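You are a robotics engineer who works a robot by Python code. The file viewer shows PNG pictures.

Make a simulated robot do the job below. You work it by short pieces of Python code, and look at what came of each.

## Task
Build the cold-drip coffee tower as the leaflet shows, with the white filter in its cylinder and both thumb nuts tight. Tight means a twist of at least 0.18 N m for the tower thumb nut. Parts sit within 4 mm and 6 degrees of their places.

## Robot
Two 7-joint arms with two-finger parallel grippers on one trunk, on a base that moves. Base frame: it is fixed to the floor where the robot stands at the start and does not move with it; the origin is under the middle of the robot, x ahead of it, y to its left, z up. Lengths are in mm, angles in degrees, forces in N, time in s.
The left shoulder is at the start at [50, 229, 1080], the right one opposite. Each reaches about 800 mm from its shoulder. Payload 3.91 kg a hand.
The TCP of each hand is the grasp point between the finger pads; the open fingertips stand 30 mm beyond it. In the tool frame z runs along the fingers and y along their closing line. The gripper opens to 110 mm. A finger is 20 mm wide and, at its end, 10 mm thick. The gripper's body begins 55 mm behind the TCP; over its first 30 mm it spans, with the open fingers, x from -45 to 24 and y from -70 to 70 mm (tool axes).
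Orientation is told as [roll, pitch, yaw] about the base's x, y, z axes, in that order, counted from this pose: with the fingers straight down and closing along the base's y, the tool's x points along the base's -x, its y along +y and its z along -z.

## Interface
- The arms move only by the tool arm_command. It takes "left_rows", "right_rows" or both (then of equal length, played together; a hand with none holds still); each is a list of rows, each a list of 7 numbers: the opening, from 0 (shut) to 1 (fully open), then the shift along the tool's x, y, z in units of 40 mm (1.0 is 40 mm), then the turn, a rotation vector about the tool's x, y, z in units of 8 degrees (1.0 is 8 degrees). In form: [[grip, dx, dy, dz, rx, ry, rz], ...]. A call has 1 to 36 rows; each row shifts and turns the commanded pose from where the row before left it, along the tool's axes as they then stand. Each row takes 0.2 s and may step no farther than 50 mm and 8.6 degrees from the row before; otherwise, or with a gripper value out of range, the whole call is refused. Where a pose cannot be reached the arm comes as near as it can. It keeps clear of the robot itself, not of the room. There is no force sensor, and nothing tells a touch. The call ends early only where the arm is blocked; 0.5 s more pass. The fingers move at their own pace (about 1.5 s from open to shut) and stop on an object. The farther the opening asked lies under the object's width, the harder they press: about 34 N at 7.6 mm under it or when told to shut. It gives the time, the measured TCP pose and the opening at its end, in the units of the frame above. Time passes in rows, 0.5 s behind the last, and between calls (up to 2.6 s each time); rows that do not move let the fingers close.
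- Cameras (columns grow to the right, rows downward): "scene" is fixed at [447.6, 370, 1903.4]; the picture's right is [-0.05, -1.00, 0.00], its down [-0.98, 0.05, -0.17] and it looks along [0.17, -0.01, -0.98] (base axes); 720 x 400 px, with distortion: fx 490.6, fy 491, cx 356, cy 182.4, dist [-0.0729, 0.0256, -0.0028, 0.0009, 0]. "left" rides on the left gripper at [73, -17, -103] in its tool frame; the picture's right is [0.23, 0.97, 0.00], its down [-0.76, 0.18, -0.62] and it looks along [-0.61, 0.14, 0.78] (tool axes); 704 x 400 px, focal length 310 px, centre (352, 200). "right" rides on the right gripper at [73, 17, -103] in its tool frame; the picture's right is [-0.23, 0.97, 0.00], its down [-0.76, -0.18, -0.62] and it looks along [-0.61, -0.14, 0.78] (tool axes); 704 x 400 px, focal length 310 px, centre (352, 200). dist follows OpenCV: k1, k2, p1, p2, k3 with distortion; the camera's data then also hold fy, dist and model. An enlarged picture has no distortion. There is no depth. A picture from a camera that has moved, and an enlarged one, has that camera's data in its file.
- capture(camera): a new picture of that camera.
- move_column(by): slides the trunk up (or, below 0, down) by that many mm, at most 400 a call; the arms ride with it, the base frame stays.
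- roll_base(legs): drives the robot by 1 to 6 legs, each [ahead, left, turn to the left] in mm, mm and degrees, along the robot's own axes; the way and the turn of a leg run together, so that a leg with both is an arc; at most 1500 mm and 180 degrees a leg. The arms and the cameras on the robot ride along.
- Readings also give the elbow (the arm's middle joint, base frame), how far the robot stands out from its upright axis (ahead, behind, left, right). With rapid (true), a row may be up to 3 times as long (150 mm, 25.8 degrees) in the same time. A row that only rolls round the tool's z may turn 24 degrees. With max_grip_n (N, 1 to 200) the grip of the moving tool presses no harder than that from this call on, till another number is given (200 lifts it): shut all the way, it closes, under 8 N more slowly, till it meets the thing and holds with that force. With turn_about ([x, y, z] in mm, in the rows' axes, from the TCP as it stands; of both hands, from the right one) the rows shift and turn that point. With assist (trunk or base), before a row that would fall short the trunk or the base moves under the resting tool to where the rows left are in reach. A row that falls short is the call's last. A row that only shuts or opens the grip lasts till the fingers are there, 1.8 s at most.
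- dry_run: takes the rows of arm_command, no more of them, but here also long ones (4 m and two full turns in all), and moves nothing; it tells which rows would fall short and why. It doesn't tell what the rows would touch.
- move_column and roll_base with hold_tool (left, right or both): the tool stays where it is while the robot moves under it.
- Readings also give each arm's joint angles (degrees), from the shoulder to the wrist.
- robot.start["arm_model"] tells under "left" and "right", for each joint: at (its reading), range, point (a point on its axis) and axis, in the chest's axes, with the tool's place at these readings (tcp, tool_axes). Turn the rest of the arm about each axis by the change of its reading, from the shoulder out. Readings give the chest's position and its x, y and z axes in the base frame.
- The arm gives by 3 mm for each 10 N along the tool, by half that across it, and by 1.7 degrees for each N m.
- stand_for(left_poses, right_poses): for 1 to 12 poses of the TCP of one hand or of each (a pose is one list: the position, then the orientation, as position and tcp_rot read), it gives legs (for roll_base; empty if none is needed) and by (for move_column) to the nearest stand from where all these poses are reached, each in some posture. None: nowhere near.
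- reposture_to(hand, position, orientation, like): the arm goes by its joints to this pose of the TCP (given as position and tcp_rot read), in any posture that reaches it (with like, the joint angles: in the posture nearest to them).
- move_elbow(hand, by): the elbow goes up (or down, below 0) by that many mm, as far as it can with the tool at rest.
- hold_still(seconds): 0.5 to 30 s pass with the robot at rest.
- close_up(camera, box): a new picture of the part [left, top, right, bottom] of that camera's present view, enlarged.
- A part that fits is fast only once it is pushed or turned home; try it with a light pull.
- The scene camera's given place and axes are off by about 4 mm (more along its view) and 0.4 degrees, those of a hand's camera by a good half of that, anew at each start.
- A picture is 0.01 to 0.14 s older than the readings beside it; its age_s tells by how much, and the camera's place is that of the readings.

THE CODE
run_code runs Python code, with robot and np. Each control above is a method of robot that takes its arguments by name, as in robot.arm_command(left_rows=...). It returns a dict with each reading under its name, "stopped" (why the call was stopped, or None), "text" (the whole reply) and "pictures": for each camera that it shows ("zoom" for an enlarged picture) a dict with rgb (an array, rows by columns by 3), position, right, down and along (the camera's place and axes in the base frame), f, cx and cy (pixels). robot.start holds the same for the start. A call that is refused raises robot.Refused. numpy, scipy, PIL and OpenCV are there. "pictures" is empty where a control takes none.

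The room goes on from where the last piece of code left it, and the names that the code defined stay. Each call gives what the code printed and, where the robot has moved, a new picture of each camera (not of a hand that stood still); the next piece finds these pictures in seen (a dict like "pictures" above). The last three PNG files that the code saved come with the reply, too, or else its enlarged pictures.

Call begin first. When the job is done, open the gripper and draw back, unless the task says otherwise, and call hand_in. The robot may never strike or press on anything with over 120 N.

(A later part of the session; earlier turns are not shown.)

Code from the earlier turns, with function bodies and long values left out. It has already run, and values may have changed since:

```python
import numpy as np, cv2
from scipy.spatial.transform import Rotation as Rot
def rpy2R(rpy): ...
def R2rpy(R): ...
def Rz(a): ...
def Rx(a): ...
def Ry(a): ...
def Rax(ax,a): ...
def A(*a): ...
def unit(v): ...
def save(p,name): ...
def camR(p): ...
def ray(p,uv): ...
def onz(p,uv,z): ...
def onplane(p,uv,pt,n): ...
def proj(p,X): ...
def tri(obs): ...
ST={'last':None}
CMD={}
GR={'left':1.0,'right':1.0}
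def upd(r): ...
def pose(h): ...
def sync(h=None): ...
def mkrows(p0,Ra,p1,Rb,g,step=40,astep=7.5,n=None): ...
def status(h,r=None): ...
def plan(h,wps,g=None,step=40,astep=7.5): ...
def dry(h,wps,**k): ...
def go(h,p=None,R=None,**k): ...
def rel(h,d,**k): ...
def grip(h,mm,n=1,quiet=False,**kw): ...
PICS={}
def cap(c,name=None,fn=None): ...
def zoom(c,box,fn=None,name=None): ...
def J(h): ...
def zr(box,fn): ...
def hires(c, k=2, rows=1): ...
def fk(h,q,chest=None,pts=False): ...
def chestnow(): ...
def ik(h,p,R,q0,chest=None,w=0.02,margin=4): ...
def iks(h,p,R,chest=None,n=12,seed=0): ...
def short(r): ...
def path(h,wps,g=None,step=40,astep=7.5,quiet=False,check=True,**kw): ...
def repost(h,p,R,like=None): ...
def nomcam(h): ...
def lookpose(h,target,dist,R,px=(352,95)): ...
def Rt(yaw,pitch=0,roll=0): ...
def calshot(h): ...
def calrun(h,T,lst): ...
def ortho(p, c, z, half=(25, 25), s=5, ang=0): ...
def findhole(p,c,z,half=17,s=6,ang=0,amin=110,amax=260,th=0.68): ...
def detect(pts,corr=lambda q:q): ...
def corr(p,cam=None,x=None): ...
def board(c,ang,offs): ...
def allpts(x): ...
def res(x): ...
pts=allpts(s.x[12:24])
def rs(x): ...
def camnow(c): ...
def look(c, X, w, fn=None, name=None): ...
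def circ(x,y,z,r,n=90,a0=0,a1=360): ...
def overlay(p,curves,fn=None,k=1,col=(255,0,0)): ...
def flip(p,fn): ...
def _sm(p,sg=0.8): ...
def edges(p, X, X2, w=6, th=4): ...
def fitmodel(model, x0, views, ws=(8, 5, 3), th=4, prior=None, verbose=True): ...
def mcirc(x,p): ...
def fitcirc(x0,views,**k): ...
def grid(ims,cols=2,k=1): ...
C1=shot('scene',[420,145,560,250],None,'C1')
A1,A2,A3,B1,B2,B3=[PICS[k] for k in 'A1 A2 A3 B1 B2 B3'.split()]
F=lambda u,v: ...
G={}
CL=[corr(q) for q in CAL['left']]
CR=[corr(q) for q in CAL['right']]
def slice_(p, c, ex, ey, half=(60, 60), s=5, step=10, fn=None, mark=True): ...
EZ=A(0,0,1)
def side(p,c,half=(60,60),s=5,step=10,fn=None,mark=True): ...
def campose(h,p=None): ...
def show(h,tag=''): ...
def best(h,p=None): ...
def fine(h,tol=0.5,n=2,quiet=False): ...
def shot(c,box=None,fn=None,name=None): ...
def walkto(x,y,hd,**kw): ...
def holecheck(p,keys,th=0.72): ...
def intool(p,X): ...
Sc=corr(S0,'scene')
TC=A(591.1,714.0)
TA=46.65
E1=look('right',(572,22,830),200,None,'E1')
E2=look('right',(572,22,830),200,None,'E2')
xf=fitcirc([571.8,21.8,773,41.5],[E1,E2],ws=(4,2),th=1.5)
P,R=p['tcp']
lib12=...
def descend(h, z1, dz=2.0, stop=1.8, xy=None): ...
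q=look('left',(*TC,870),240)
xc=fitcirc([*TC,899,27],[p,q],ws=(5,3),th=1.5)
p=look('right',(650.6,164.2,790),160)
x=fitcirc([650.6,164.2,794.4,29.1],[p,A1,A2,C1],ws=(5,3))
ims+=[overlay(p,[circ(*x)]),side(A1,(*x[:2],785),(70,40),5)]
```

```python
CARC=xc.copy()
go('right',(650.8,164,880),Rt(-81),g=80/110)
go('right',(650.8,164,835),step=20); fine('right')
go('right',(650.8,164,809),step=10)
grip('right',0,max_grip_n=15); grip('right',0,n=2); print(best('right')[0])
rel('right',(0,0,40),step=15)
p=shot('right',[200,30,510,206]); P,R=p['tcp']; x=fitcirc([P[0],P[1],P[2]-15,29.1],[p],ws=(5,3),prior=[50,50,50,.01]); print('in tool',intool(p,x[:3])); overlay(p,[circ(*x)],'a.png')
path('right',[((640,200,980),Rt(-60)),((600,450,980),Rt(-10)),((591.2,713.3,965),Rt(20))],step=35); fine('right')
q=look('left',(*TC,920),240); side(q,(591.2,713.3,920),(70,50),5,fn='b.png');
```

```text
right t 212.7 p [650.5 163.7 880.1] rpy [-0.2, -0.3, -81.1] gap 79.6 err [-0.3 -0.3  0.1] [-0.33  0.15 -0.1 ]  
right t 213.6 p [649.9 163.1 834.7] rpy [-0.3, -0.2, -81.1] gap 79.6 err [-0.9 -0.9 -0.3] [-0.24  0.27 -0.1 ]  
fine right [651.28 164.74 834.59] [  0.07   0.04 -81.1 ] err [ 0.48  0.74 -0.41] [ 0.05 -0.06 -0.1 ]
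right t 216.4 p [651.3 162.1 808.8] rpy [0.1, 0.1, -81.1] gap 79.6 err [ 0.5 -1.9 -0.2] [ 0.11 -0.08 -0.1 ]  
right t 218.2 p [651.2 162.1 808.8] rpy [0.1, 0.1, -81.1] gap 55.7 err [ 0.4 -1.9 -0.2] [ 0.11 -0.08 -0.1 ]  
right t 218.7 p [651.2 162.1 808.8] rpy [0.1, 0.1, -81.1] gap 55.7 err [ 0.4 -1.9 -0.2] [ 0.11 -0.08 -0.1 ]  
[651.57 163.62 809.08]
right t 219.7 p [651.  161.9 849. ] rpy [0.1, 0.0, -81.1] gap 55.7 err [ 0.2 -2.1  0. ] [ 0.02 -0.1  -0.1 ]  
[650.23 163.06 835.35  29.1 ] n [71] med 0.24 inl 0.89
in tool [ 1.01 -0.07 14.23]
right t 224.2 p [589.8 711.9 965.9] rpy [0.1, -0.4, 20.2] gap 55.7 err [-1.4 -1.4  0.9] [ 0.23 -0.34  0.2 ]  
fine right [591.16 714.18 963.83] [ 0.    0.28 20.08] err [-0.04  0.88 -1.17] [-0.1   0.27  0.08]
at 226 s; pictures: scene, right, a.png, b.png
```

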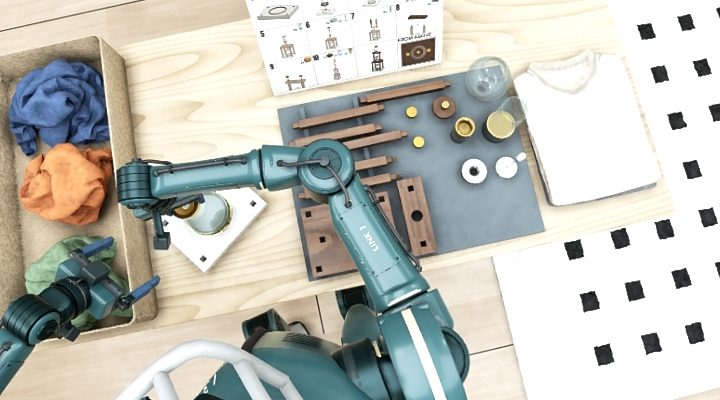

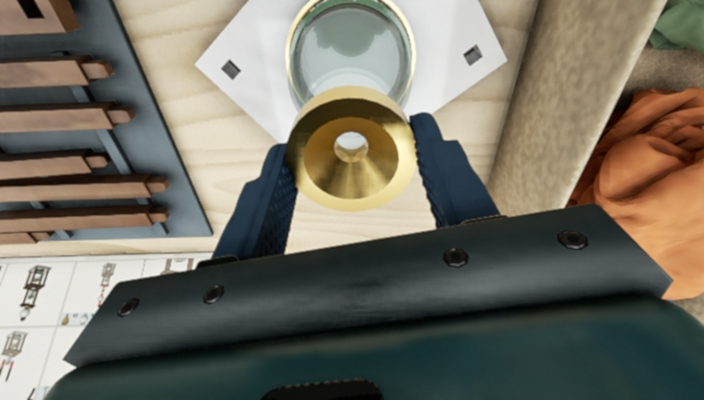

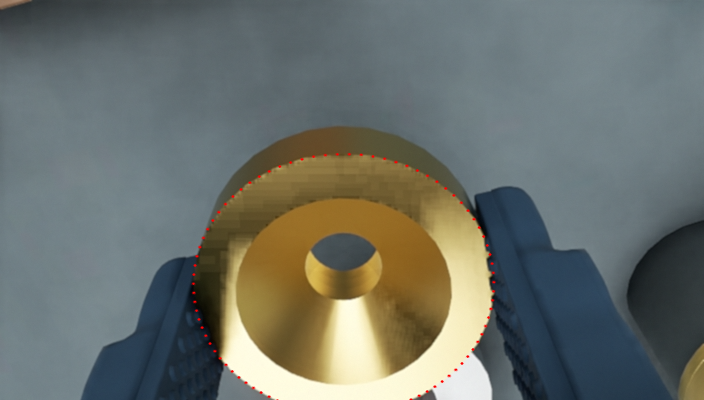

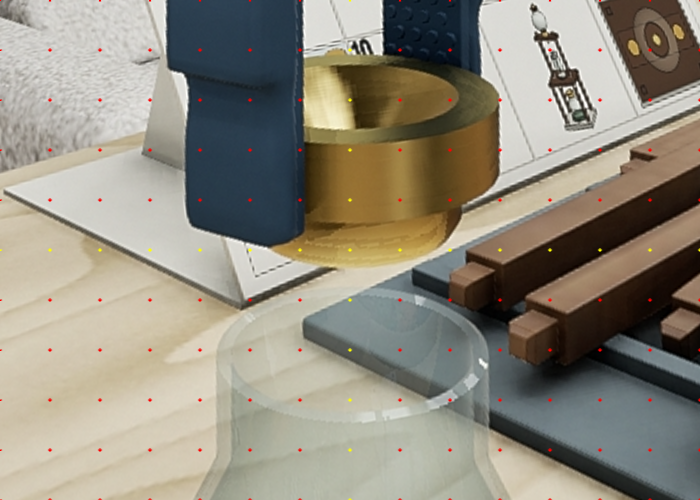

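```python
go('right',(592.0,713.6,944),step=10); fine('right')
go('right',(592.0,713.6,935),step=4)
descend('right',927)
q=look('left',(*TC,910),200); side(q,(591.2,713.3,910),(70,50),5,fn='b.png');
```

```text
right t 226.6 p [591.2 713.5 943. ] rpy [0.0, 0.3, 20.1] gap 55.7 err [-0.8 -0.1 -1. ] [-0.1   0.28  0.1 ]  
fine right [591.67 713.21 943.95] [-0.1   0.07 19.76] err [-0.33 -0.39 -0.05] [-0.12  0.04 -0.24]
right t 229.7 p [592.8 711.9 935.4] rpy [-0.1, 0.1, 19.9] gap 55.7 err [ 0.8 -1.7  0.4] [-0.13  0.06 -0.1 ]  
z 933.0 err [-0.5  -2.08  0.34] fk [ 0.   -2.47 -0.26] [-0.17  0.03 -0.19] 55.7 
z 931.0 err [-0.47 -0.81 -0.8 ] fk [ 0.9  -1.16 -0.36] [-0.04  0.04 -0.28] 55.7 
z 929.0 err [-0.43  0.24 -0.07] fk [ 0.02 -0.81  0.57] [-0.08  0.01 -0.22] 55.7 
z 927.0 err [-0.49  0.7   0.12] fk [-0.07 -1.14  0.66] [-0.06  0.09 -0.18] 55.7
at 232 s; pictures: scene, right, b.png
```

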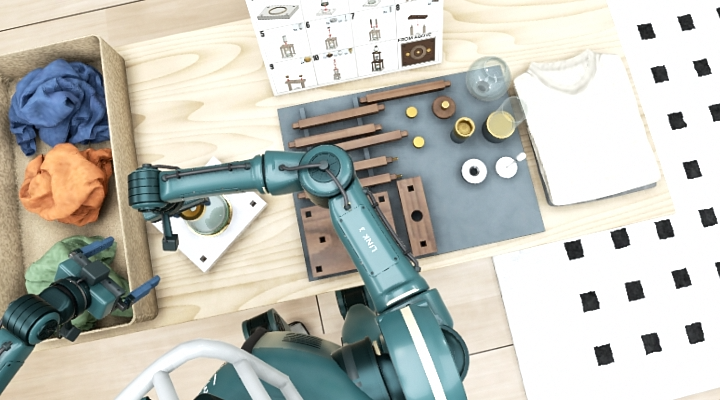

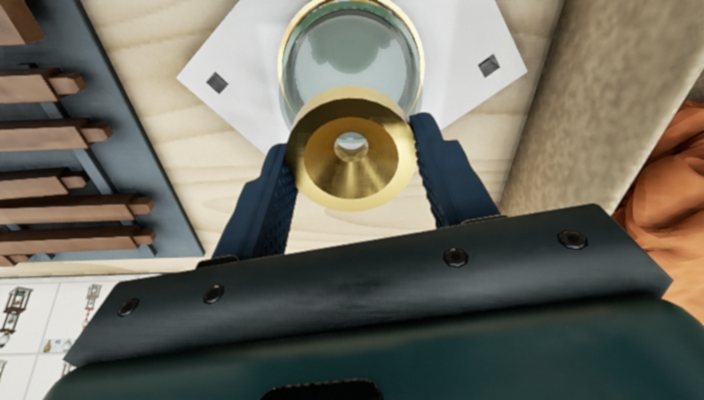

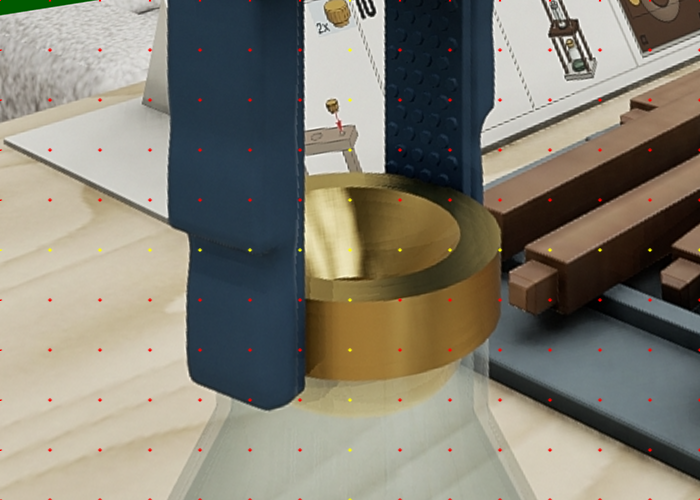

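```python
descend('right',924,dz=1.5,stop=1.5)
grip('right',85); rel('right',(0,0,40),step=15); rel('right',(0,0,40))
p=look('right',(*TC,900),200,None); q=look('left',(*TC,900),200)
x=fitcirc([*TC,913,29.1],[p,q],ws=(5,3))
ims=[overlay(p,[circ(*x)]),side(q,(*TC,900),(70,40),5)]
path('right',[((640,450,1010),Rt(10)),((700,390,990),Rt(9))],g=1); fine('right')
PA=shot('right',[130,0,570,250],None,'PA'); SP=shot('scene',[280,75,460,205])
save(grid(ims+[PA['rgb']]),'a.png')
```

```text
z 925.5 err [-0.67  0.35  1.5 ] fk [-0.48 -1.48  2.21] [ 0.02  0.13 -0.21] 55.7 
right t 233.2 p [591.5 713.8 924.3] rpy [0.1, 0.1, 19.8] gap 84.6 err [-0.5  0.2 -1.2] [ 0.06  0.13 -0.2 ]  
right t 234.3 p [591.2 712.6 966. ] rpy [0.1, 0.1, 19.8] gap 84.6 err [-0.8 -1.   0.5] [ 0.06  0.13 -0.2 ]  
right t 235.0 p [ 592.4  714.4 1005.9] rpy [0.1, 0.1, 19.8] gap 84.6 err [0.4 0.8 0.4] [ 0.06  0.13 -0.2 ]  
[591.72 712.76 913.61  28.94] n [88, 75] med 0.35 inl 0.79
right t 237.5 p [700.3 387.  990.4] rpy [0.2, 0.1, 8.8] gap 110.0 err [ 0.3 -3.   0.4] [ 0.18  0.13 -0.2 ]  
fine right [699.17 389.24 990.16] [ 0.09 -0.04  9.27] err [-0.83 -0.76  0.16] [ 0.09 -0.02  0.27]
at 239 s; pictures: scene, right, a.png
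```

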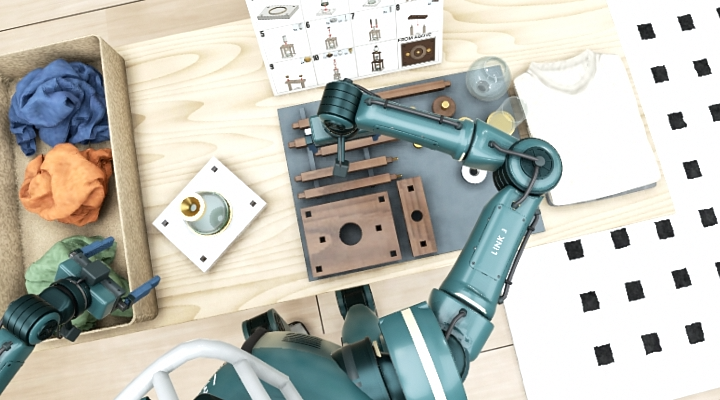

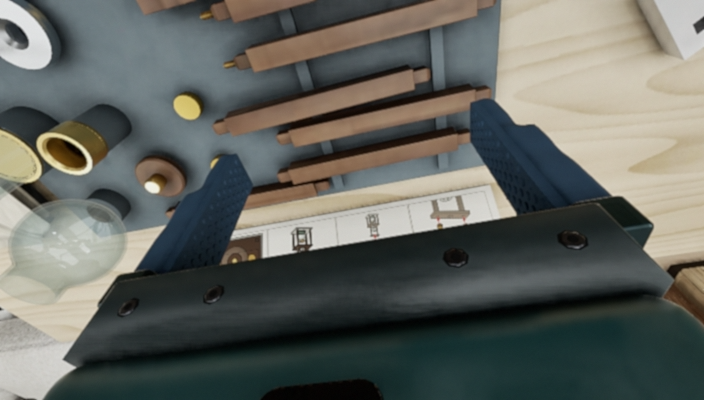

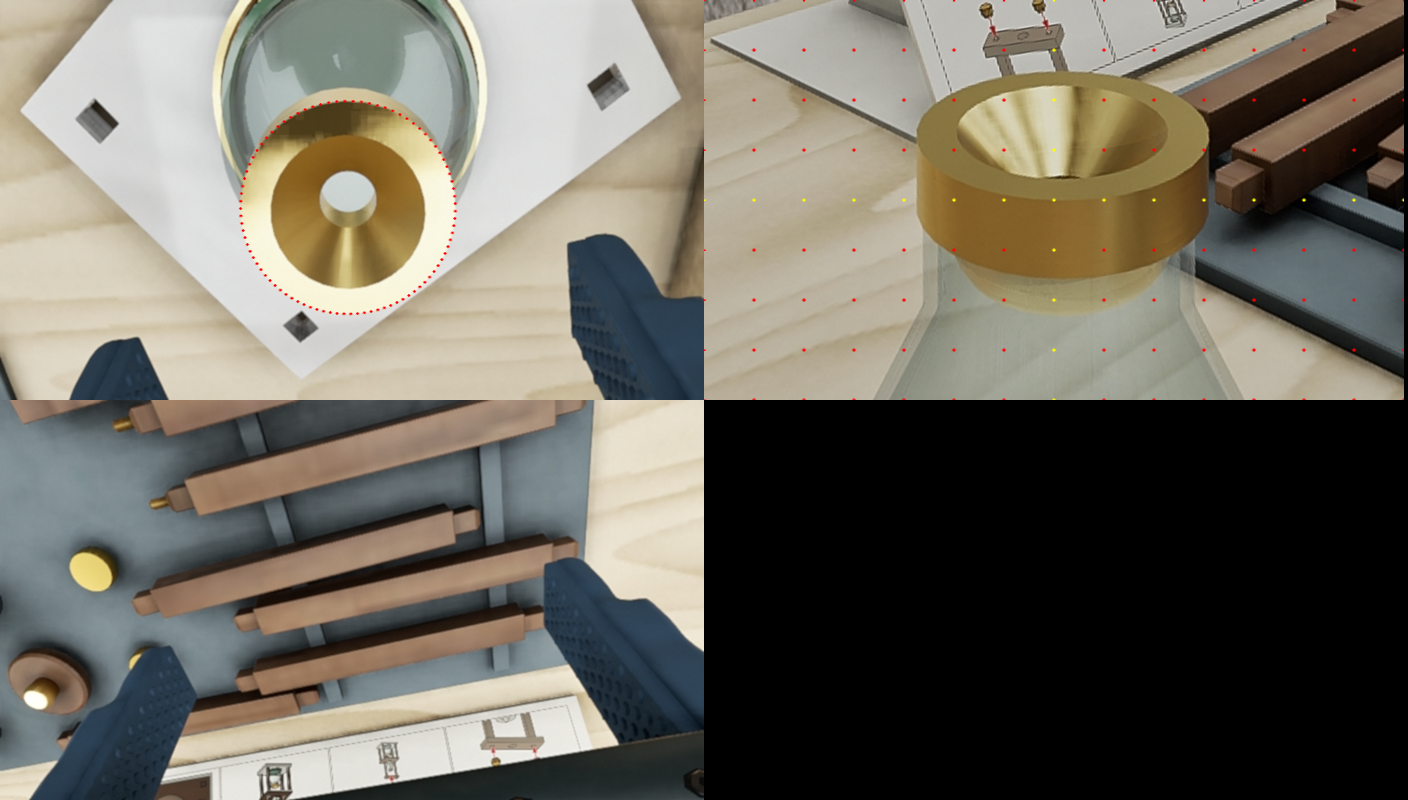

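```python
go('right',(790,350,970),Rt(9,5)); upd(robot.hold_still(seconds=.5))
PB=shot('right',[130,0,570,250],None,'PB')
go('right',(790,270,960),Rt(95,-10)); upd(robot.hold_still(seconds=.5))
PC=shot('right',[180,0,530,200],None,'PC'); J('right')
go('right',(620,60,1050),Rt(20)); 
SP=shot('scene',[280,70,460,175],None,'SP'); SP2=shot('scene',[280,125,420,205],None,'SP2')
save(grid([PB['rgb'],PC['rgb'],SP['rgb'],SP2['rgb']]),'a.png')
```

```text
right t 240.3 p [789.3 350.  969.3] rpy [-0.2, 5.0, 9.5] gap 110.0 err [-0.7  0.  -0.7] [-0.2  -0.03  0.52]  
right t 243.7 p [790.3 271.4 958.6] rpy [0.1, -10.0, 95.2] gap 110.0 err [ 0.3  1.4 -1.4] [-0.01  0.1   0.22]  
right [77.1, 63.9, -82.1, 85.5, 93.1, -80.4, -57.2] elbow [546.1, 66.3, 1170.5] chest [203.8, 480.1, 1199.9]
right t 246.8 p [ 619.7   59.  1047.9] rpy [-0.2, -0.2, 20.2] gap 110.0 err [-0.3 -1.  -2.1] [-0.12 -0.26  0.2 ]
at 247 s; pictures: scene, right, a.png
```

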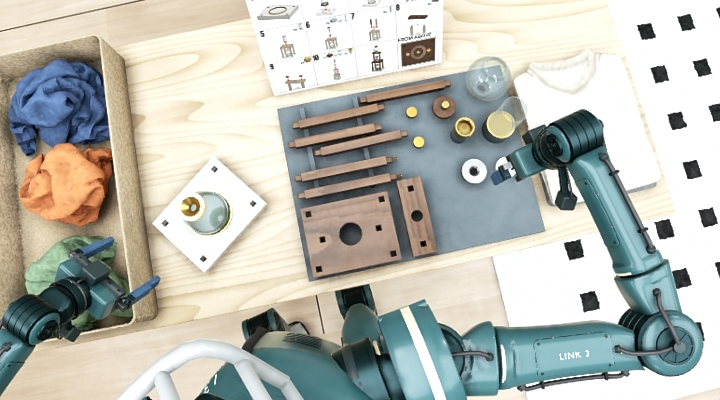

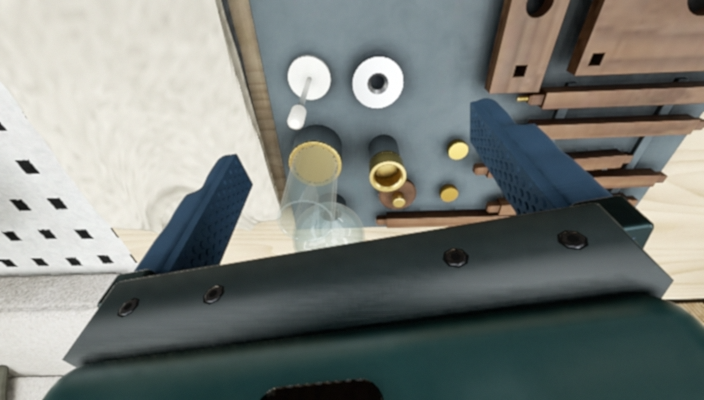

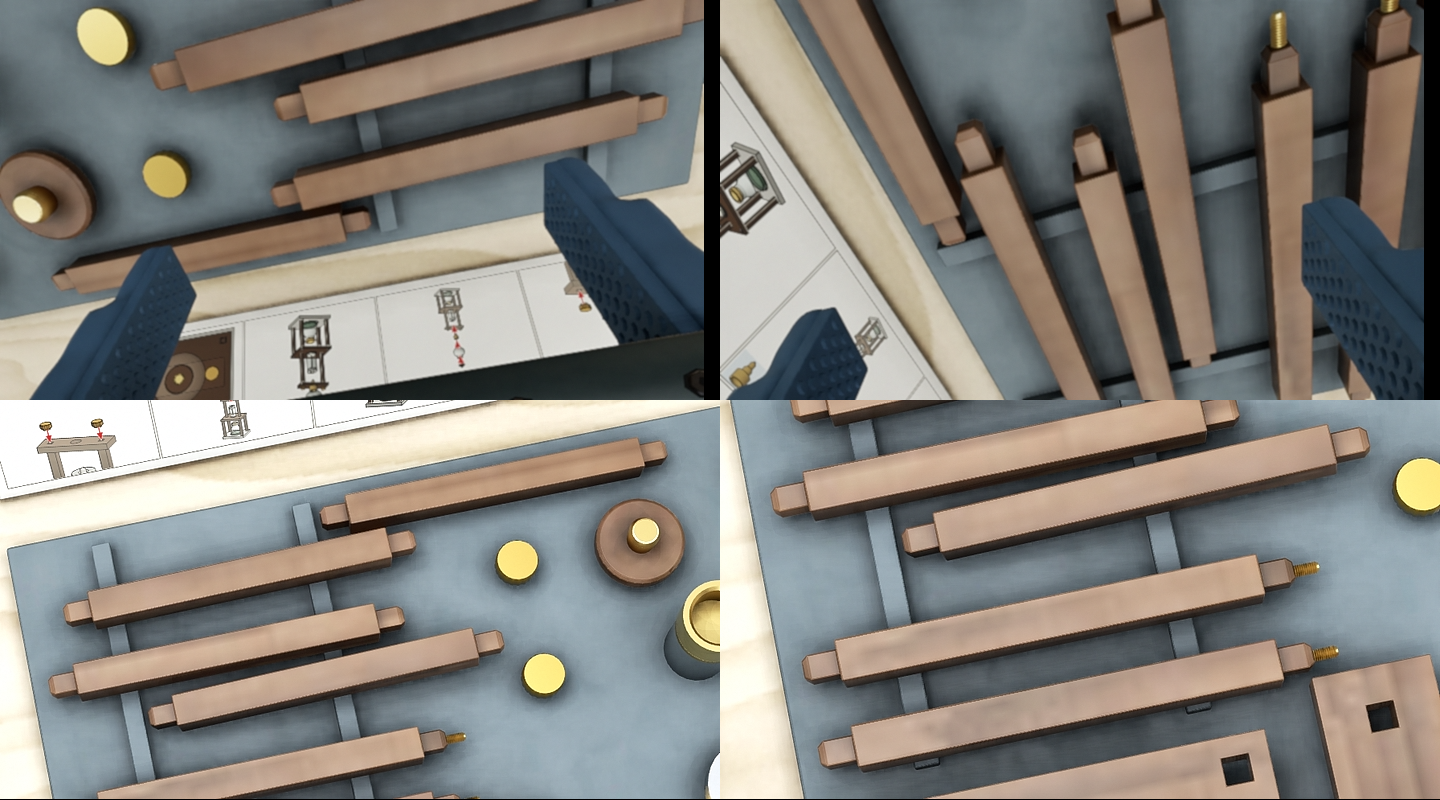

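```python
lib13=r'''
def boxedges(c,R,half,cam,n=(24,4,4),faces=None,trim=0.08):
    # points along those edges of a box that the camera sees; half = half sizes
    X=[];T=[]; o=R.T@(A(cam['position'])-c)
    for ax in range(3):
        a,b=[k for k in range(3) if k!=ax]
        for sa in(-1,1):
            for sb in(-1,1):
                va=sa*o[a]>half[a]; vb=sb*o[b]>half[b]
                if not(va or vb): continue
                if faces=='sil' and va and vb: continue
                for t in np.linspace(-1+trim*(1 if n[ax]>6 else 4),1-trim*(1 if n[ax]>6 else 4),n[ax]):
                    v=np.zeros(3); v[ax]=t*half[ax]; v[a]=sa*half[a]; v[b]=sb*half[b]; X.append(v); e=np.zeros(3); e[ax]=.5; T.append(v+e)
    return np.array(X),np.array(T)
def fitbox(c,R,half,views,free=(0,0,0),ws=(6,4,2),th=2.5,n=(30,5,5),prior=None,faces=None,verbose=True):
    c=A(c); half=A(half); loc={id(p):[a/half for a in boxedges(c,R,half,p,n,faces)] for p in views}
    def model(x,p):
        Rm=R@Rot.from_rotvec(np.radians(x[3:6])).as_matrix(); h=half+x[6:9]*A(free)
        return [c+R@x[:3]+(a*h)@Rm.T for a in loc[id(p)]]
    x=fitmodel(model,np.zeros(9),views,ws=ws,th=th,prior=prior if prior is not None else [20,20,20,5,5,5,3,3,3],verbose=verbose)
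    return c+R@x[:3],R@Rot.from_rotvec(np.radians(x[3:6])).as_matrix(),half+x[6:9]*A(free)
def boxpts(c,R,half,p,n=(40,6,6)): return c+boxedges(A(c),R,A(half),p,n,trim=0)[0]@R.T
'''
exec(lib13)
def T_(*o): X,e=tri(o); print(X,e); return X
print('P3'); a=T_((SP,(471,229)),(PA,(152,190)),(PB,(175,50))); b=T_((SP,(476,249)),(PA,(146,187))) ; T_((SP,(173,296)),(PA,(455,134))); T_((SP,(180,318)),(PA,(449,106)))
print('P5'); T_((SP,(385,129)),(PB,(303,209)),(PC,(243,181))); T_((SP,(390,150)),(PB,(294,175)),(PC,(283,166))); T_((SP,(88,192)),(PB,(637,132))); T_((SP,(94,214)),(PB,(637,97)))
print('P6'); T_((SP,(345,94)),(PB,(345,241)),(PC,(203,223))); T_((SP,(638,39)),(PB,(76,294)))
```

```text
P3
[747.71 266.64 818.27] [11.48, 7.61, 4.12]
[745.6  262.   808.59] [4.2, 4.2]
[738.3  452.66 765.95] [1.71, 1.71]
[724.93 449.51 755.64] [3.01, 3.01]
P5
[832.46 313.71 797.88] [0.43, 0.65, 0.53]
[815.1  310.82 796.91] [3.73, 3.24, 0.58]
[800.35 500.13 795.35] [0.68, 0.68]
[783.93 496.03 796.41] [2.44, 2.44]
P6
[859.1  336.79 788.25] [1.14, 1.03, 0.18]
[884.86 151.82 794.42] [0.37, 0.37]
at 247 s; pictures: none, as the robot has not moved
```

```python
def postinit(p,uvR,uvL,zR,zL):
    a=onz(p,uvR,zR); b=onz(p,uvL,zL); ex=unit(b-a); ey=unit(np.cross(EZ,ex)); R=np.c_[ex,ey,np.cross(ex,ey)]
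    return (a+b)/2-10*R[:,2],R,A(np.linalg.norm(b-a)/2,10,10)
INI={'U1':postinit(SP2,(559,257),(133,340),796,796),'U2':postinit(SP2,(539,172),(118,256),796,796),
'P3':postinit(SP,(473.5,239),(176.5,307),806,788),'P4':postinit(SP,(376,215),(76,275),796,796),'P5':postinit(SP,(387.5,139.5),(91,203),796,796),'P6':postinit(SP,(641,49),(347,104),788,788)}
VW={'U1':[SP2,PC,CL[8],CL[3],CR[3]],'U2':[SP2,PA,PC,CL[8],CL[3],CR[3]],'P3':[SP,SP2,PA,PC,CL[8],CR[3]],'P4':[SP,PA,PB,PC,CL[8]],'P5':[SP,PA,PB,PC,CL[8]],'P6':[SP,PB,PC,B3]}
POST={}
for k in INI:
    c,R,hf=fitbox(*INI[k],VW[k],free=(1,1,1),ws=(8,6,4,2),verbose=False); POST[k]=(c,R,hf)
    print(k,c,hf,'head',np.degrees(np.arctan2(R[1,0],R[0,0])).round(2),'tilt',np.degrees(np.arcsin(R[2,0])).round(2),'roll',np.degrees(np.arcsin(R[2,1])).round(2))
save(grid([overlay(p,[boxpts(*POST[k],p) for k in POST]) for p in (SP,PA,PB,PC)]),'a.png')
```

```text
U1 [641.18 390.41 788.59] [100.     9.23   8.79] head 99.11 tilt -0.33 roll -8.98
U2 [680.64 397.09 784.72] [100.11   9.56  11.63] head 99.18 tilt -0.44 roll -0.26
P3 [740.36 355.21 785.83] [94.47  9.68  9.69] head 99.21 tilt -4.95 roll 0.59
P4 [761.13 415.48 785.09] [94.56  9.56 10.28] head 99.13 tilt -0.2 roll -2.5
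P5 [811.72 405.5  779.55] [94.5   8.99 17.48] head 100.0 tilt -0.2 roll -13.58
P6 [863.83 242.76 780.  ] [93.88  9.67  9.59] head 98.66 tilt -0.43 roll -0.1
at 247 s; pictures: a.png
```

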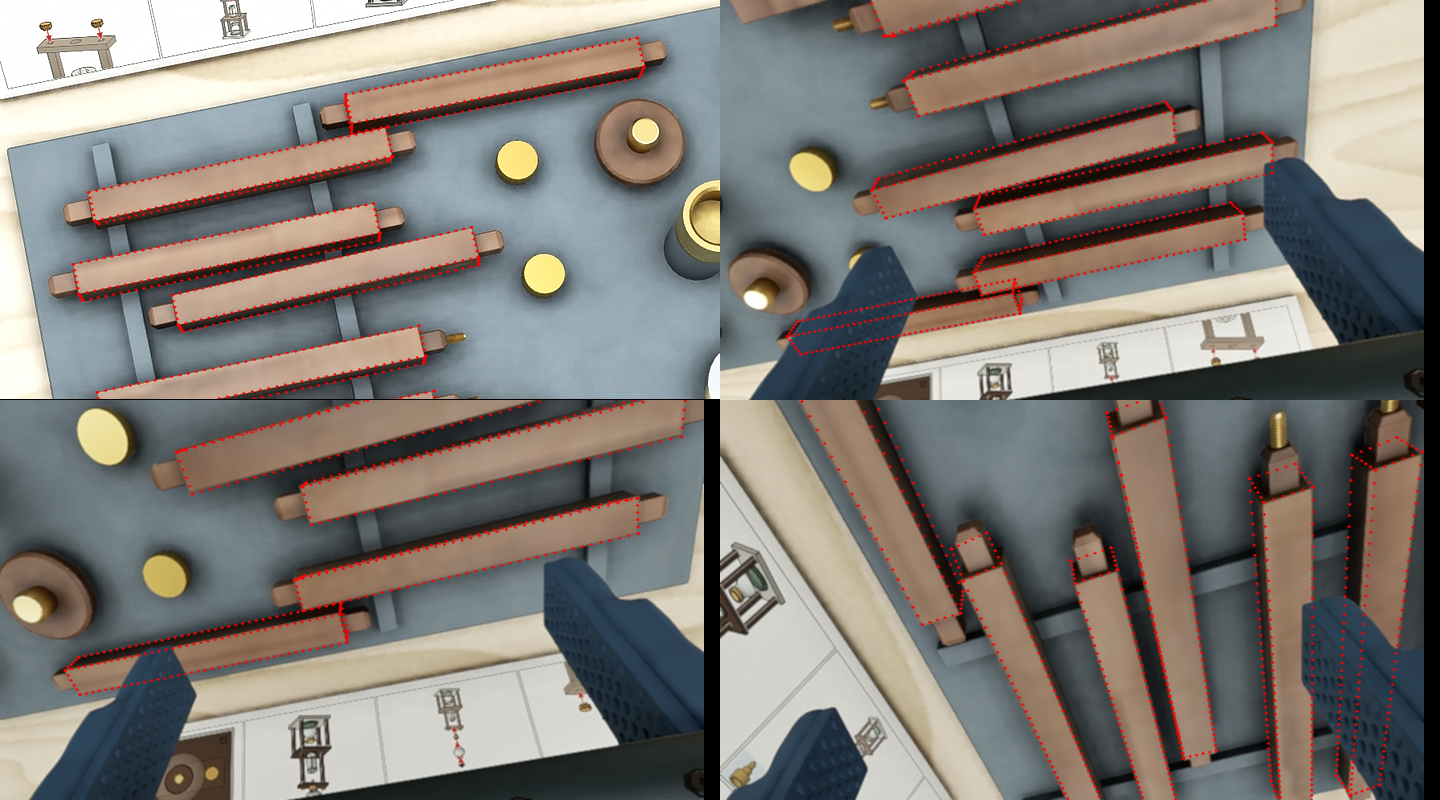

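```python
for k in INI:
    c,R,hf=POST[k]; ex=R[:,0]; ey=unit(np.cross(EZ,ex)); R=np.c_[ex,ey,np.cross(ex,ey)]
    if k not in('P3','P6'): c=A(c[0],c[1],786.5)
    if k=='P5': c[:2]=INI[k][0][:2]
    c,R,hf=fitbox(c,R,A(100 if k[0]=='U' else 94.5,9.6,9.6),VW[k],free=(1,0,0),ws=(5,3,2),prior=[20,20,20,.02,5,5,3,3,3],verbose=False); POST[k]=(c,R,hf)
    print(k,c,hf,'head',np.degrees(np.arctan2(R[1,0],R[0,0])).round(2),'tilt',np.degrees(np.arcsin(R[2,0])).round(2))
rl=[onz(SP,(101,145),777),onz(SP2,(207,362),777)]; rr_=[onz(SP,(302,105),777),onz(SP2,(478,306),777)]; print(rl,rr_)
L1=corr(dict(PICS['L1'],cam='left'))
lf=[T_((Sc,(275,96)),(L1,(482,55))),T_((Sc,(441,62)),(L1,(197,21))),T_((Sc,(250,15)),(L1,(455,194)))]
for n,uv in dict(nut1=(544,274),nut2=(517,160)).items(): G[n]=fitcirc([*onz(SP,uv,785),13],[SP,PB,PC],ws=(8,5,3))
G['lid_c']=fitcirc([821,154,790,28],[SP,PB,A3],ws=(6,4,2))
for k in POST:
    c,R,hf=POST[k]; s=[]
    for r in (rr_,rl):
        M=np.c_[R[:2,0],-(r[1]-r[0])[:2]]; s.append(np.linalg.solve(M,(r[0]-c)[:2])[0]+hf[0])
    print(k,'rails at s',np.round(s,1))
```

```text
U1 [640.04 390.36 786.66] [100.22   9.6    9.6 ] head 99.24 tilt 0.33
U2 [680.61 397.23 786.01] [100.21   9.6    9.6 ] head 99.2 tilt -0.77
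P3 [740.39 355.23 785.91] [94.47  9.6   9.6 ] head 99.24 tilt -4.88
P4 [760.95 415.48 785.33] [94.63  9.6   9.6 ] head 99.14 tilt -0.23
P5 [807.84 405.24 786.16] [94.71  9.6   9.6 ] head 99.98 tilt -0.24
P6 [863.84 242.74 779.92] [93.8  9.6  9.6] head 98.63 tilt -0.47
[array([837.49, 493.42, 777.  ]), array([618.17, 458.18, 777.  ])] [array([858.04, 364.95, 777.  ]), array([638.87, 330.6 , 777.  ])]
[876.52 560.09 762.53] [0.03, 0.03]
[945.89 145.83 759.95] [1.54, 1.54]
[1001.48  585.2   930.14] [0.21, 0.21]
[737.79 219.77 787.95  12.58] n [90, 90, 0] med 0.21 inl 1.0
[811.18 231.9  788.79  12.54] n [90, 90, 0] med 0.24 inl 1.0
[820.3  153.35 787.05  27.75] n [90, 76, 88] med 0.25 inl 0.91
U1 rails at s [ 41.4 170.7]
U2 rails at s [ 40.8 170.3]
P3 rails at s [ 85.8 215.9]
P4 rails at s [ 29.7 159.4]
P5 rails at s [ 47.1 177.1]
P6 rails at s [215.4 345.5]
at 247 s; pictures: none, as the robot has not moved
```

```python
lib14=r'''
def _boxs(lo,hi,st=5):
    g=[np.linspace(l,h,max(2,int(np.ceil((h-l)/st))+1)) for l,h in zip(lo,hi)]
    X=np.stack(np.meshgrid(*g,indexing='ij'),-1); m=np.zeros(X.shape[:3],bool); m[[0,-1]]=True; m[:,[0,-1]]=True; m[:,:,[0,-1]]=True
    return X[m]
def handpts(h,gap):
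    g=gap/2; s=-1 if h=='left' else 1; out={}
    f=np.vstack([_boxs((-10.5,g,0),(10.5,g+10.5,29.5),3),_boxs((-10.5,g,-47),(10.5,g+14.5,0),4),_boxs((-13,g,-72),(13,g+17,-47),5)])
    out['finger']=np.vstack([f,f*A(1,-1,1)])
    out['body']=np.vstack([_boxs((-25,-58,-135),(25,58,-54),7),_boxs((-46,-19,-100),(-24,19,-60),7)])
    out['cam']=_boxs((55,s*20-26,-150),(115,s*20+26,-86),8)
    out['wrist']=np.vstack([circ(0,0,z,52,30) for z in range(-240,-130,12)])
    return out
ENV={}
def sdf(o,X):
    if o[0]=='box':
        d=np.abs((X-o[1])@o[2])-o[3]
    else:
        _,x,y,z0,z1,r=o; d=np.c_[np.hypot(X[:,0]-x,X[:,1]-y)-r,np.abs(X[:,2]-(z0+z1)/2)-(z1-z0)/2]
    return np.linalg.norm(np.maximum(d,0),axis=1)+np.minimum(d.max(1),0)
def clear(h,P,R,gap,skip=(),q=None,lim=25,extra=None):
    parts={k:A(P)+v@R.T for k,v in handpts(h,gap).items()}; res=[]; rad={}
    if extra is not None: parts['load']=A(P)+extra@R.T
    if q is not None:
        js=fk(h,q,pts=True)[2]; parts['arm']=np.vstack([np.linspace(js[5],js[3],20),np.linspace(js[3],js[1],20)]); rad['arm']=65
    for n,o in ENV.items():
        if any(n.startswith(s) for s in skip): continue
        d,k=min((sdf(o,X).min()-rad.get(k,0),k) for k,X in parts.items())
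        if d<lim: res.append((round(float(d),1),n,k))
    return sorted(res)
def feas(h,P,R,gap,skip=(),like=None,lim=25,extra=None):
    q,e=ik(h,A(P),R,like if like is not None else ST['last'][h+'_joint angles'])
    print(h,A(P),'q',q.round(0),'e',round(e,1),clear(h,P,R,gap,skip,q,lim,extra)); return q
def postobj(c,R,hf,n):
    ENV[n]=('box',c,R,A(hf)); ENV[n+'t']=('box',c,R,A(hf[0]+17,6,6))
'''
exec(lib14)
I3=np.eye(3)
ENV['table']=('box',A(720,400,744),Rz(8.3),A(305,790,20)); ENV['mat']=('box',A(680,246,766),Rz(9.1),A(212,283,2.7))
ENV['basket']=('box',A(640,1075,830),Rz(9.4),A(317,188,66))
n=unit(np.cross(lf[1]-lf[0],lf[2]-lf[0])); ex=unit(lf[0]-lf[1]); ey=np.cross(n,ex); ey*=np.sign(ey[2]); ENV['leaflet']=('box',(lf[0]+lf[1])/2+ey*150,np.c_[ex,ey,np.cross(ex,ey)],A(212,150,3)); print(ey)
ENV['shirt']=('box',A(760,-200,780),Rz(10),A(170,150,22))
for nm,r in (('railL',rl),('railR',rr_)): ENV[nm]=('box',(r[0]+r[1])/2-A(0,0,4),Rz(9.1),A(112,5,4))
for k in POST: postobj(*POST[k],k)
ENV['shelf']=('box',A(528.8,388.4,800),Rz(9.14),A(78,100,9)); ENV['bar']=('box',A(563.2,237,790),Rz(9.18),A(88,28,9))
ENV['base']=('box',A(*TC,775),Rz(TA),A(85,105,11)); ENV['carafe']=('cyl',*TC,786,825,50); ENV['carafe1']=('cyl',*TC,825,850,40); ENV['carafe2']=('cyl',*TC,850,914,29.5)
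ENV['cap']=('cyl',661.5,95,768,789,29.2); ENV['filter']=('cyl',669.3,15.5,768,778,25); ENV['filter1']=('cyl',669.3,15.5,768,899,7)
ENV['valve']=('cyl',754.1,120.3,768,841,22); ENV['cylinder']=('cyl',763,31,768,923,29); ENV['cylinder1']=('cyl',763,31,768,817,33)
ENV['globe']=('cyl',866,58,800,885,52); ENV['globe1']=('cyl',866,58,768,906,29); ENV['lid']=('cyl',820.3,153.4,768,790,29); ENV['lid1']=('cyl',820.3,153.4,768,806,9)
ENV['nut1']=('cyl',*G['nut1'][:2],768,788,13); ENV['nut2']=('cyl',*G['nut2'][:2],768,788,13)
def postgrasp(k,s,beta,top=-1,tipz=771.5,P=None):
    # top=-1: the right end goes up; s: distance of the grip from the top shoulder
    c,R,hf=P or POST[k]; t=top*R[:,0]; up=R[:,2]; b=np.radians(beta)
    z=-t*np.sin(b)-up*np.cos(b); x=t*np.cos(b)-up*np.sin(b); Rg=np.c_[x,np.cross(z,x),z]
    g=c+t*(hf[0]-s); low=min((g+Rg@A(a,0,29.5))[2] for a in(-10.5,10.5))
    d=max(8,(tipz-low)/-z[2]); Pg=g-z*d
    Rp=np.c_[up,np.cross(t,up),t]   # post frame: z to the top, x to the face that was up
    return Pg,Rg,Rg.T@(c-t*hf[0]-Pg),Rg.T@Rp
def postplace(B,Rpt,hole,head):
    R=Rz(head+180)@Rpt.T; return A(hole)-R@B,R
PL={}
for k,s,top,hn,hd in [('P3',35,-1,'b3',TA),('P4',55,-1,'b0',TA),('P5',75,-1,'b2',TA),('P6',45,1,'b1',TA)]:
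    Pg,Rg,B,Rpt=postgrasp(k,s,30,top); print(k,R2rpy(Rg),B)
    feas('right',Pg,Rg,36,skip=[k]+list(PL),like=[80,60,-90,90,90,-70,-50 if top<0 else 110],lim=15); PL[k]=1
    P,R=postplace(B,Rpt,pts[hn],hd); feas('right',P,R,20,like=[80,10,-100,90,90,-30,-130]); feas('right',P,R,20,like=[80,10,-100,90,-60,30,0])
```

```text
[0.6 0.1 0.8]
P3 [  0.01 -25.12  99.23] [-133.32    0.     89.9 ]
right [750.78 291.33 802.67] q [ 59.  61. -87.  78. 108. -55. -77.] e 0.0 [(-4.7, 'P4t', 'finger'), (2.8, 'mat', 'finger'), (3.3, 'valve', 'cam'), (4.2, 'P4', 'finger'), (7.5, 'table', 'finger'), (14.2, 'U2', 'finger')]
right [564.87 808.57 946.46] q [  76.   -9. -107.   90.   13.  -69.  -85.] e 0.0 []
right [564.87 808.57 946.46] q [  87.  -13. -117.   90. -160.   66.  107.] e 0.1 []
P4 [ -0.01 -29.77  99.15] [-116.27    0.     86.51]
right [768.77 366.85 802.32] q [ 58.  51. -83.  72. 108. -55. -74.] e 0.0 [(2.8, 'mat', 'finger'), (3.4, 'P5', 'finger'), (7.5, 'table', 'finger'), (8.3, 'P5t', 'finger'), (11.3, 'railR', 'finger')]
right [683.2  689.18 929.99] q [  66.   20.  -94.  100.    7.  -55. -102.] e 0.0 [(21.3, 'carafe2', 'body')]
right [683.2  689.18 929.99] q [ 100.    4. -131.   99. -160.   49.  115.] e 17.7 [(21.3, 'carafe2', 'body')]
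P5 [ -0.   -29.76  99.98] [-99.09  -0.    75.74]
right [812.85 376.77 802.32] q [ 60.  42. -80.  56. 109. -61. -82.] e 0.0 [(2.8, 'mat', 'finger'), (7.5, 'table', 'finger'), (13.4, 'railR', 'finger')]
right [476.42 714.87 909.73] q [  68.   -4. -114.  112.    1.  -88.  -78.] e 0.0 []
right [476.42 714.87 909.73] q [  93.  -19. -129.  112. -160.   82.  130.] e 4.8 []
P6 [  0.   -30.47 -81.37] [-123.5    -0.     97.68]
right [854.51 304.21 802.25] q [  73.   25. -107.   44.   69.  -79.  128.] e 0.0 [(2.8, 'mat', 'finger'), (7.5, 'table', 'finger')]
right [593.93 594.6  941.83] q [ 61.  34. -98. 129.  -3. -70. -99.] e 0.0 []
right [593.93 594.6  941.83] q [ 116.   -5. -143.  127. -160.   68.  143.] e 28.6 []
at 247 s; pictures: none, as the robot has not moved
```

```python
for s,b in [(18,20),(20,20),(16,20),(18,15),(18,25)]:
    Pg,Rg,B,Rpt=postgrasp('P3',s,b,-1); print(s,b,B); feas('right',Pg,Rg,32,skip=['P3'],like=[80,60,-90,90,90,-70,-50],lim=15)
Pg,Rg,B,Rpt=postgrasp('P3',18,20,-1)
path('right',[((700,230,1000),Rt(60,-5)),(Pg+A(0,0,70),Rg)],g=32/110); fine('right'); J('right')
p=shot('right',[200,0,510,230]); c,R,hf=fitbox(*POST['P3'],[p,SP2,PA],ws=(5,3,2),prior=[20,20,20,.02,5,5,3,3,3]); print(c-POST['P3'][0])
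overlay(p,[boxpts(*POST['P3'],p)],'a.png');
```

```text
18 20 [-160.64   -0.     69.15]
right [753.07 277.27 802.72] q [ 64.  61. -93.  81.  96. -56. -67.] e 0.0 [(2.8, 'mat', 'finger'), (6.3, 'P4t', 'finger'), (7.5, 'table', 'finger'), (14.7, 'valve', 'cam')]
20 20 [-158.76    0.     68.64]
right [752.75 279.2  802.72] q [ 64.  61. -93.  81.  96. -56. -67.] e 0.0 [(2.8, 'mat', 'finger'), (4.5, 'P4t', 'finger'), (7.5, 'table', 'finger'), (14.8, 'valve', 'cam')]
16 20 [-162.52    0.     69.65]
right [753.38 275.35 802.72] q [ 64.  61. -93.  81.  97. -57. -67.] e 0.0 [(2.8, 'mat', 'finger'), (7.5, 'table', 'finger'), (8.1, 'P4t', 'finger'), (14.7, 'valve', 'cam')]
18 15 [-165.12    0.     54.38]
right [752.91 278.27 802.39] q [ 66.  60. -95.  83.  91. -58. -61.] e 0.0 [(2.8, 'mat', 'finger'), (7.5, 'table', 'finger'), (7.7, 'P4t', 'finger')]
18 25 [-154.93   -0.     83.32]
right [753.23 276.26 802.81] q [ 62.  62. -90.  79. 103. -55. -74.] e 0.0 [(2.8, 'mat', 'finger'), (3.0, 'valve', 'cam'), (4.6, 'P4t', 'finger'), (7.5, 'table', 'finger')]
right t 249.7 p [752.1 277.7 872.9] rpy [0.0, -15.0, 99.5] gap 53.9 err [-0.97  0.43  0.18] [-0.12 -0.02  0.27]  
fine right [751.46 276.97 873.34] [ -0.04 -15.16  99.16] err [-1.6  -0.3   0.62] [ 0.04 -0.04 -0.08]
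right [65.7, 66.2, -84.4, 88.7, 94.5, -65.7, -63.1] elbow [532.1, 54.7, 1145.5] chest [205.8, 479.8, 1203.6]
[-0.38  0.36  1.01 -0.   -0.33 -0.08  0.    0.    0.  ] n [115, 110, 110] med 0.26 inl 0.96
[-0.31 -0.34  1.04]
at 252 s; pictures: scene, right, a.png
```

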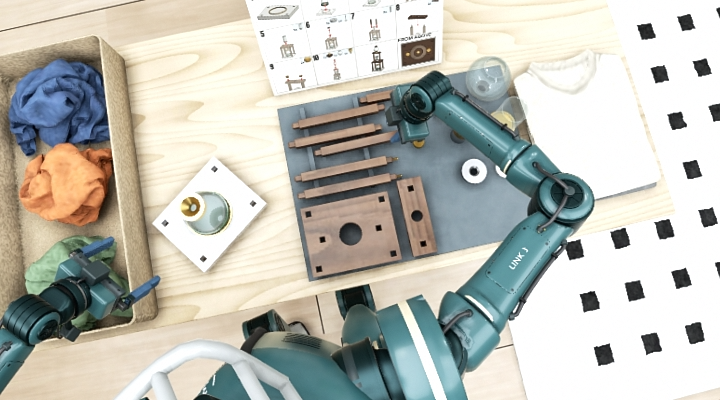

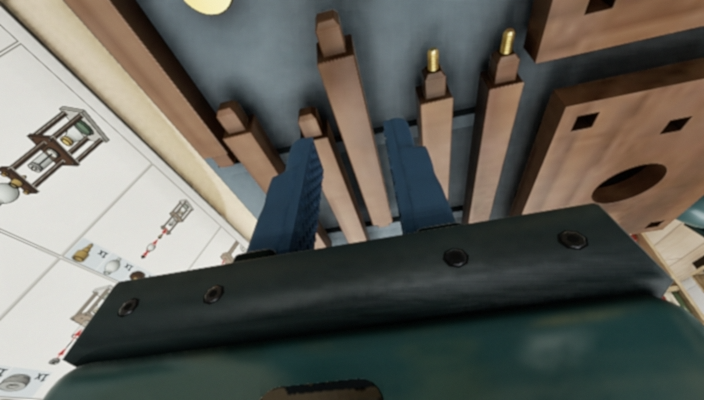

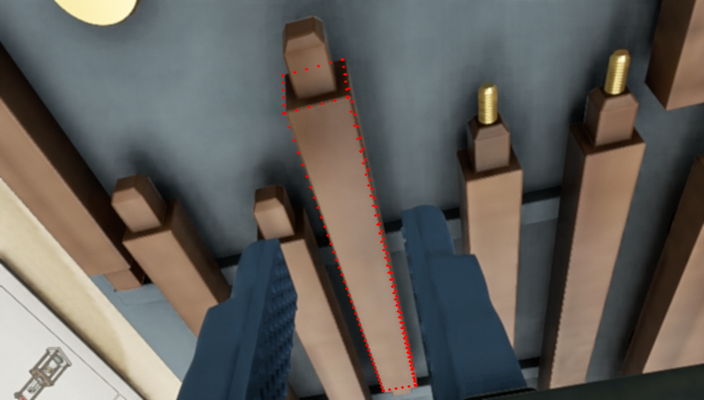

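```python
POST['P3']=(c,R,hf)
grip('right',32,max_grip_n=200); grip('right',32)
Pg,Rg,B,Rpt=postgrasp('P3',18,20,-1,tipz=775); print(Pg,B)
go('right',Pg+A(0,0,32),Rg,step=15); fine('right')
assert ST['last']['right_finger_gap']<34
go('right',Pg,step=10); fine('right',n=1)
grip('right',0); grip('right',0)
rel('right',(0,0,25),step=8); rel('right',(0,0,50),step=20)
p=shot('right',[200,60,510,260])
def inhand(p,B,Rpt,L):
    P,R=p['tcp']; Rp=R@Rpt; return P+R@B+Rp[:,2]*L/2,np.c_[Rp[:,2],Rp[:,0],Rp[:,1]],A(L/2,9.6,9.6)
overlay(p,[boxpts(*inhand(p,B,Rpt,189),p)],'a.png');
```

```text
right t 251.8 p [751.2 277.  872.9] rpy [0.0, -15.2, 99.1] gap 32.3 err [-1.87 -0.27  0.18] [ 0.08  0.01 -0.13]  
right t 252.1 p [751.2 277.  872.9] rpy [0.0, -15.2, 99.1] gap 32.3 err [-1.87 -0.27  0.18] [ 0.08  0.01 -0.13]  
[752.8  276.02 806.23] [-160.64    0.     72.18]
right t 253.1 p [752.5 275.9 836.7] rpy [0.1, -15.2, 99.2] gap 32.3 err [-0.3  -0.12 -1.53] [-0.27  0.06  0.07]  
fine right [753.34 274.48 838.78] [  0.21 -15.49  99.08] err [ 0.55 -1.54  0.55] [ 0.01  0.21 -0.02]
right t 256.1 p [753.  275.8 805.1] rpy [0.3, -15.6, 99.1] gap 32.3 err [ 0.2  -0.22 -1.13] [0.1  0.31 0.02]  
fine right [753.3  276.7  807.35] [ -0.33 -15.47  99.25] err [0.5  0.68 1.12] [ 0.07 -0.31  0.  ]
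right t 257.9 p [753.8 275.9 806.9] rpy [-0.3, -15.5, 99.3] gap 19.3 err [ 1.   -0.12  0.67] [ 0.09 -0.28  0.06]  
right t 258.2 p [753.8 276.  806.9] rpy [-0.3, -15.5, 99.3] gap 19.3 err [ 1.   -0.02  0.67] [ 0.09 -0.28  0.06]  
right t 259.3 p [752.7 276.1 832. ] rpy [-0.4, -15.4, 99.5] gap 19.3 err [-0.1   0.08  0.77] [ 0.01 -0.39  0.24]  
right t 260.3 p [752.1 276.5 881.4] rpy [-0.3, -15.3, 99.4] gap 19.3 err [-0.7   0.48  0.17] [-0.11 -0.31  0.16]
at 260 s; pictures: scene, right, a.png
```

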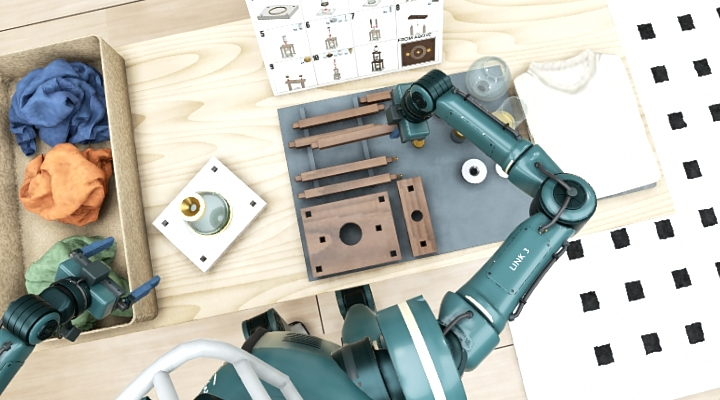

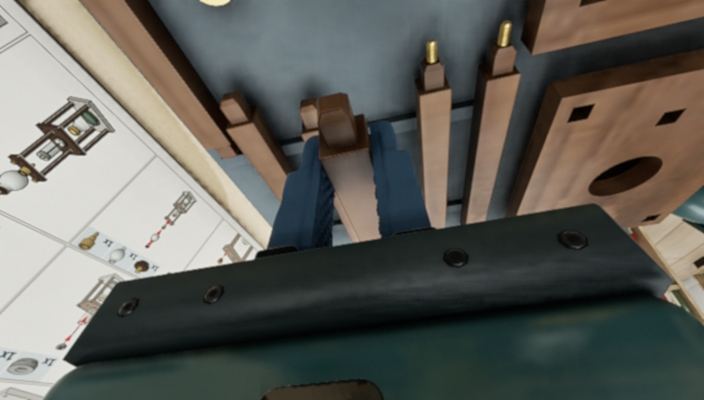

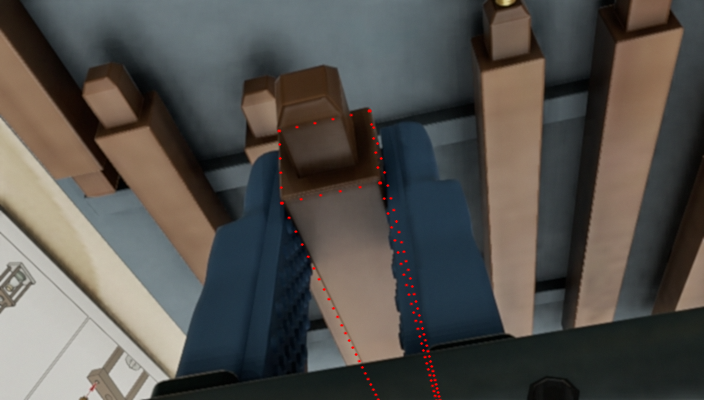

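```python
lib15=r'''
def Rtop(yaw,down): return Rt(yaw,-(90-down))@Rz(180)
def Rbot(yaw,down): return Rt(yaw,-(90-down))
def jpath(h,P,R,like=None,n=8,lift=None,gap=20,extra=None,skip=(),show=True):
    q0=A(ST['last'][h+'_joint angles']); q1,e=ik(h,A(P),R,q0 if like is None else like); print('goal q',q1.round(0),round(e,1)); w=[]
    for i in range(1,n+1):
        q=q0+(q1-q0)*i/n; p,Rm=fk(h,q) if i<n else (A(P),R)
        if lift is not None and i<n: p[2]=max(p[2],lift)
        w.append((p,Rm))
        if show: print(p.round(0),R2rpy(Rm).round(0),clear(h,p,Rm,gap,skip,q,40,extra))
    return w
def postload(B,Rpt,L): return B+_boxs((-10,-10,-17),(10,10,L+35),7)@Rpt.T
'''
exec(lib15)
for k in ('P3','P3t'): ENV.pop(k)
rel('right',(-30,0,110))
Pf,Rf=postplace(B,Rpt,A(640,520,880),TA)
w=jpath('right',Pf,Rf,like=[70,20,-95,100,10,-60,-90],extra=postload(B,Rpt,189),lift=1000)
for m,q,e in iks('left',(345,830,950),Rtop(-8,25),n=14): print(round(m),q,e)
J('left')
```

```text
right t 261.4 p [723.8 274.9 991.2] rpy [-0.1, -15.3, 99.3] gap 19.3 err [ 1.   -1.12 -0.03] [-0.14 -0.12  0.12]  
goal q [  55.   58.  -74.  140.    6.  -52. -111.] 17.4
[ 729.  294. 1000.] [ -9.  -8. 115.] []
[ 734.  315. 1000.] [-15.   1. 129.] []
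[ 736.  343. 1000.] [-20.  11. 143.] []
[ 733.  376. 1000.] [-23.  22. 157.] []
[ 723.  413. 1000.] [-25.  34. 170.] [(37.6, 'U1', 'load'), (39.5, 'shelf', 'load')]
[ 705.  451. 1000.] [ -24.   46. -176.] [(21.4, 'U1', 'load'), (26.0, 'U1t', 'load'), (27.4, 'U2', 'load'), (32.5, 'U2t', 'load'), (33.4, 'shelf', 'load')]
[ 679.  487. 1019.] [ -18.   58. -159.] [(32.5, 'U2', 'load'), (33.9, 'U1', 'load'), (36.1, 'U2t', 'load'), (38.2, 'U1t', 'load')]
[ 631.  511. 1056.] [  -0.   70. -133.] []
left [99.5, 86.1, -111.7, 135.0, 87.3, -48.2, -10.5] elbow [129.0, 1021.6, 1197.7] chest [204.8, 481.2, 1200.7]
at 261 s; pictures: scene, right
```

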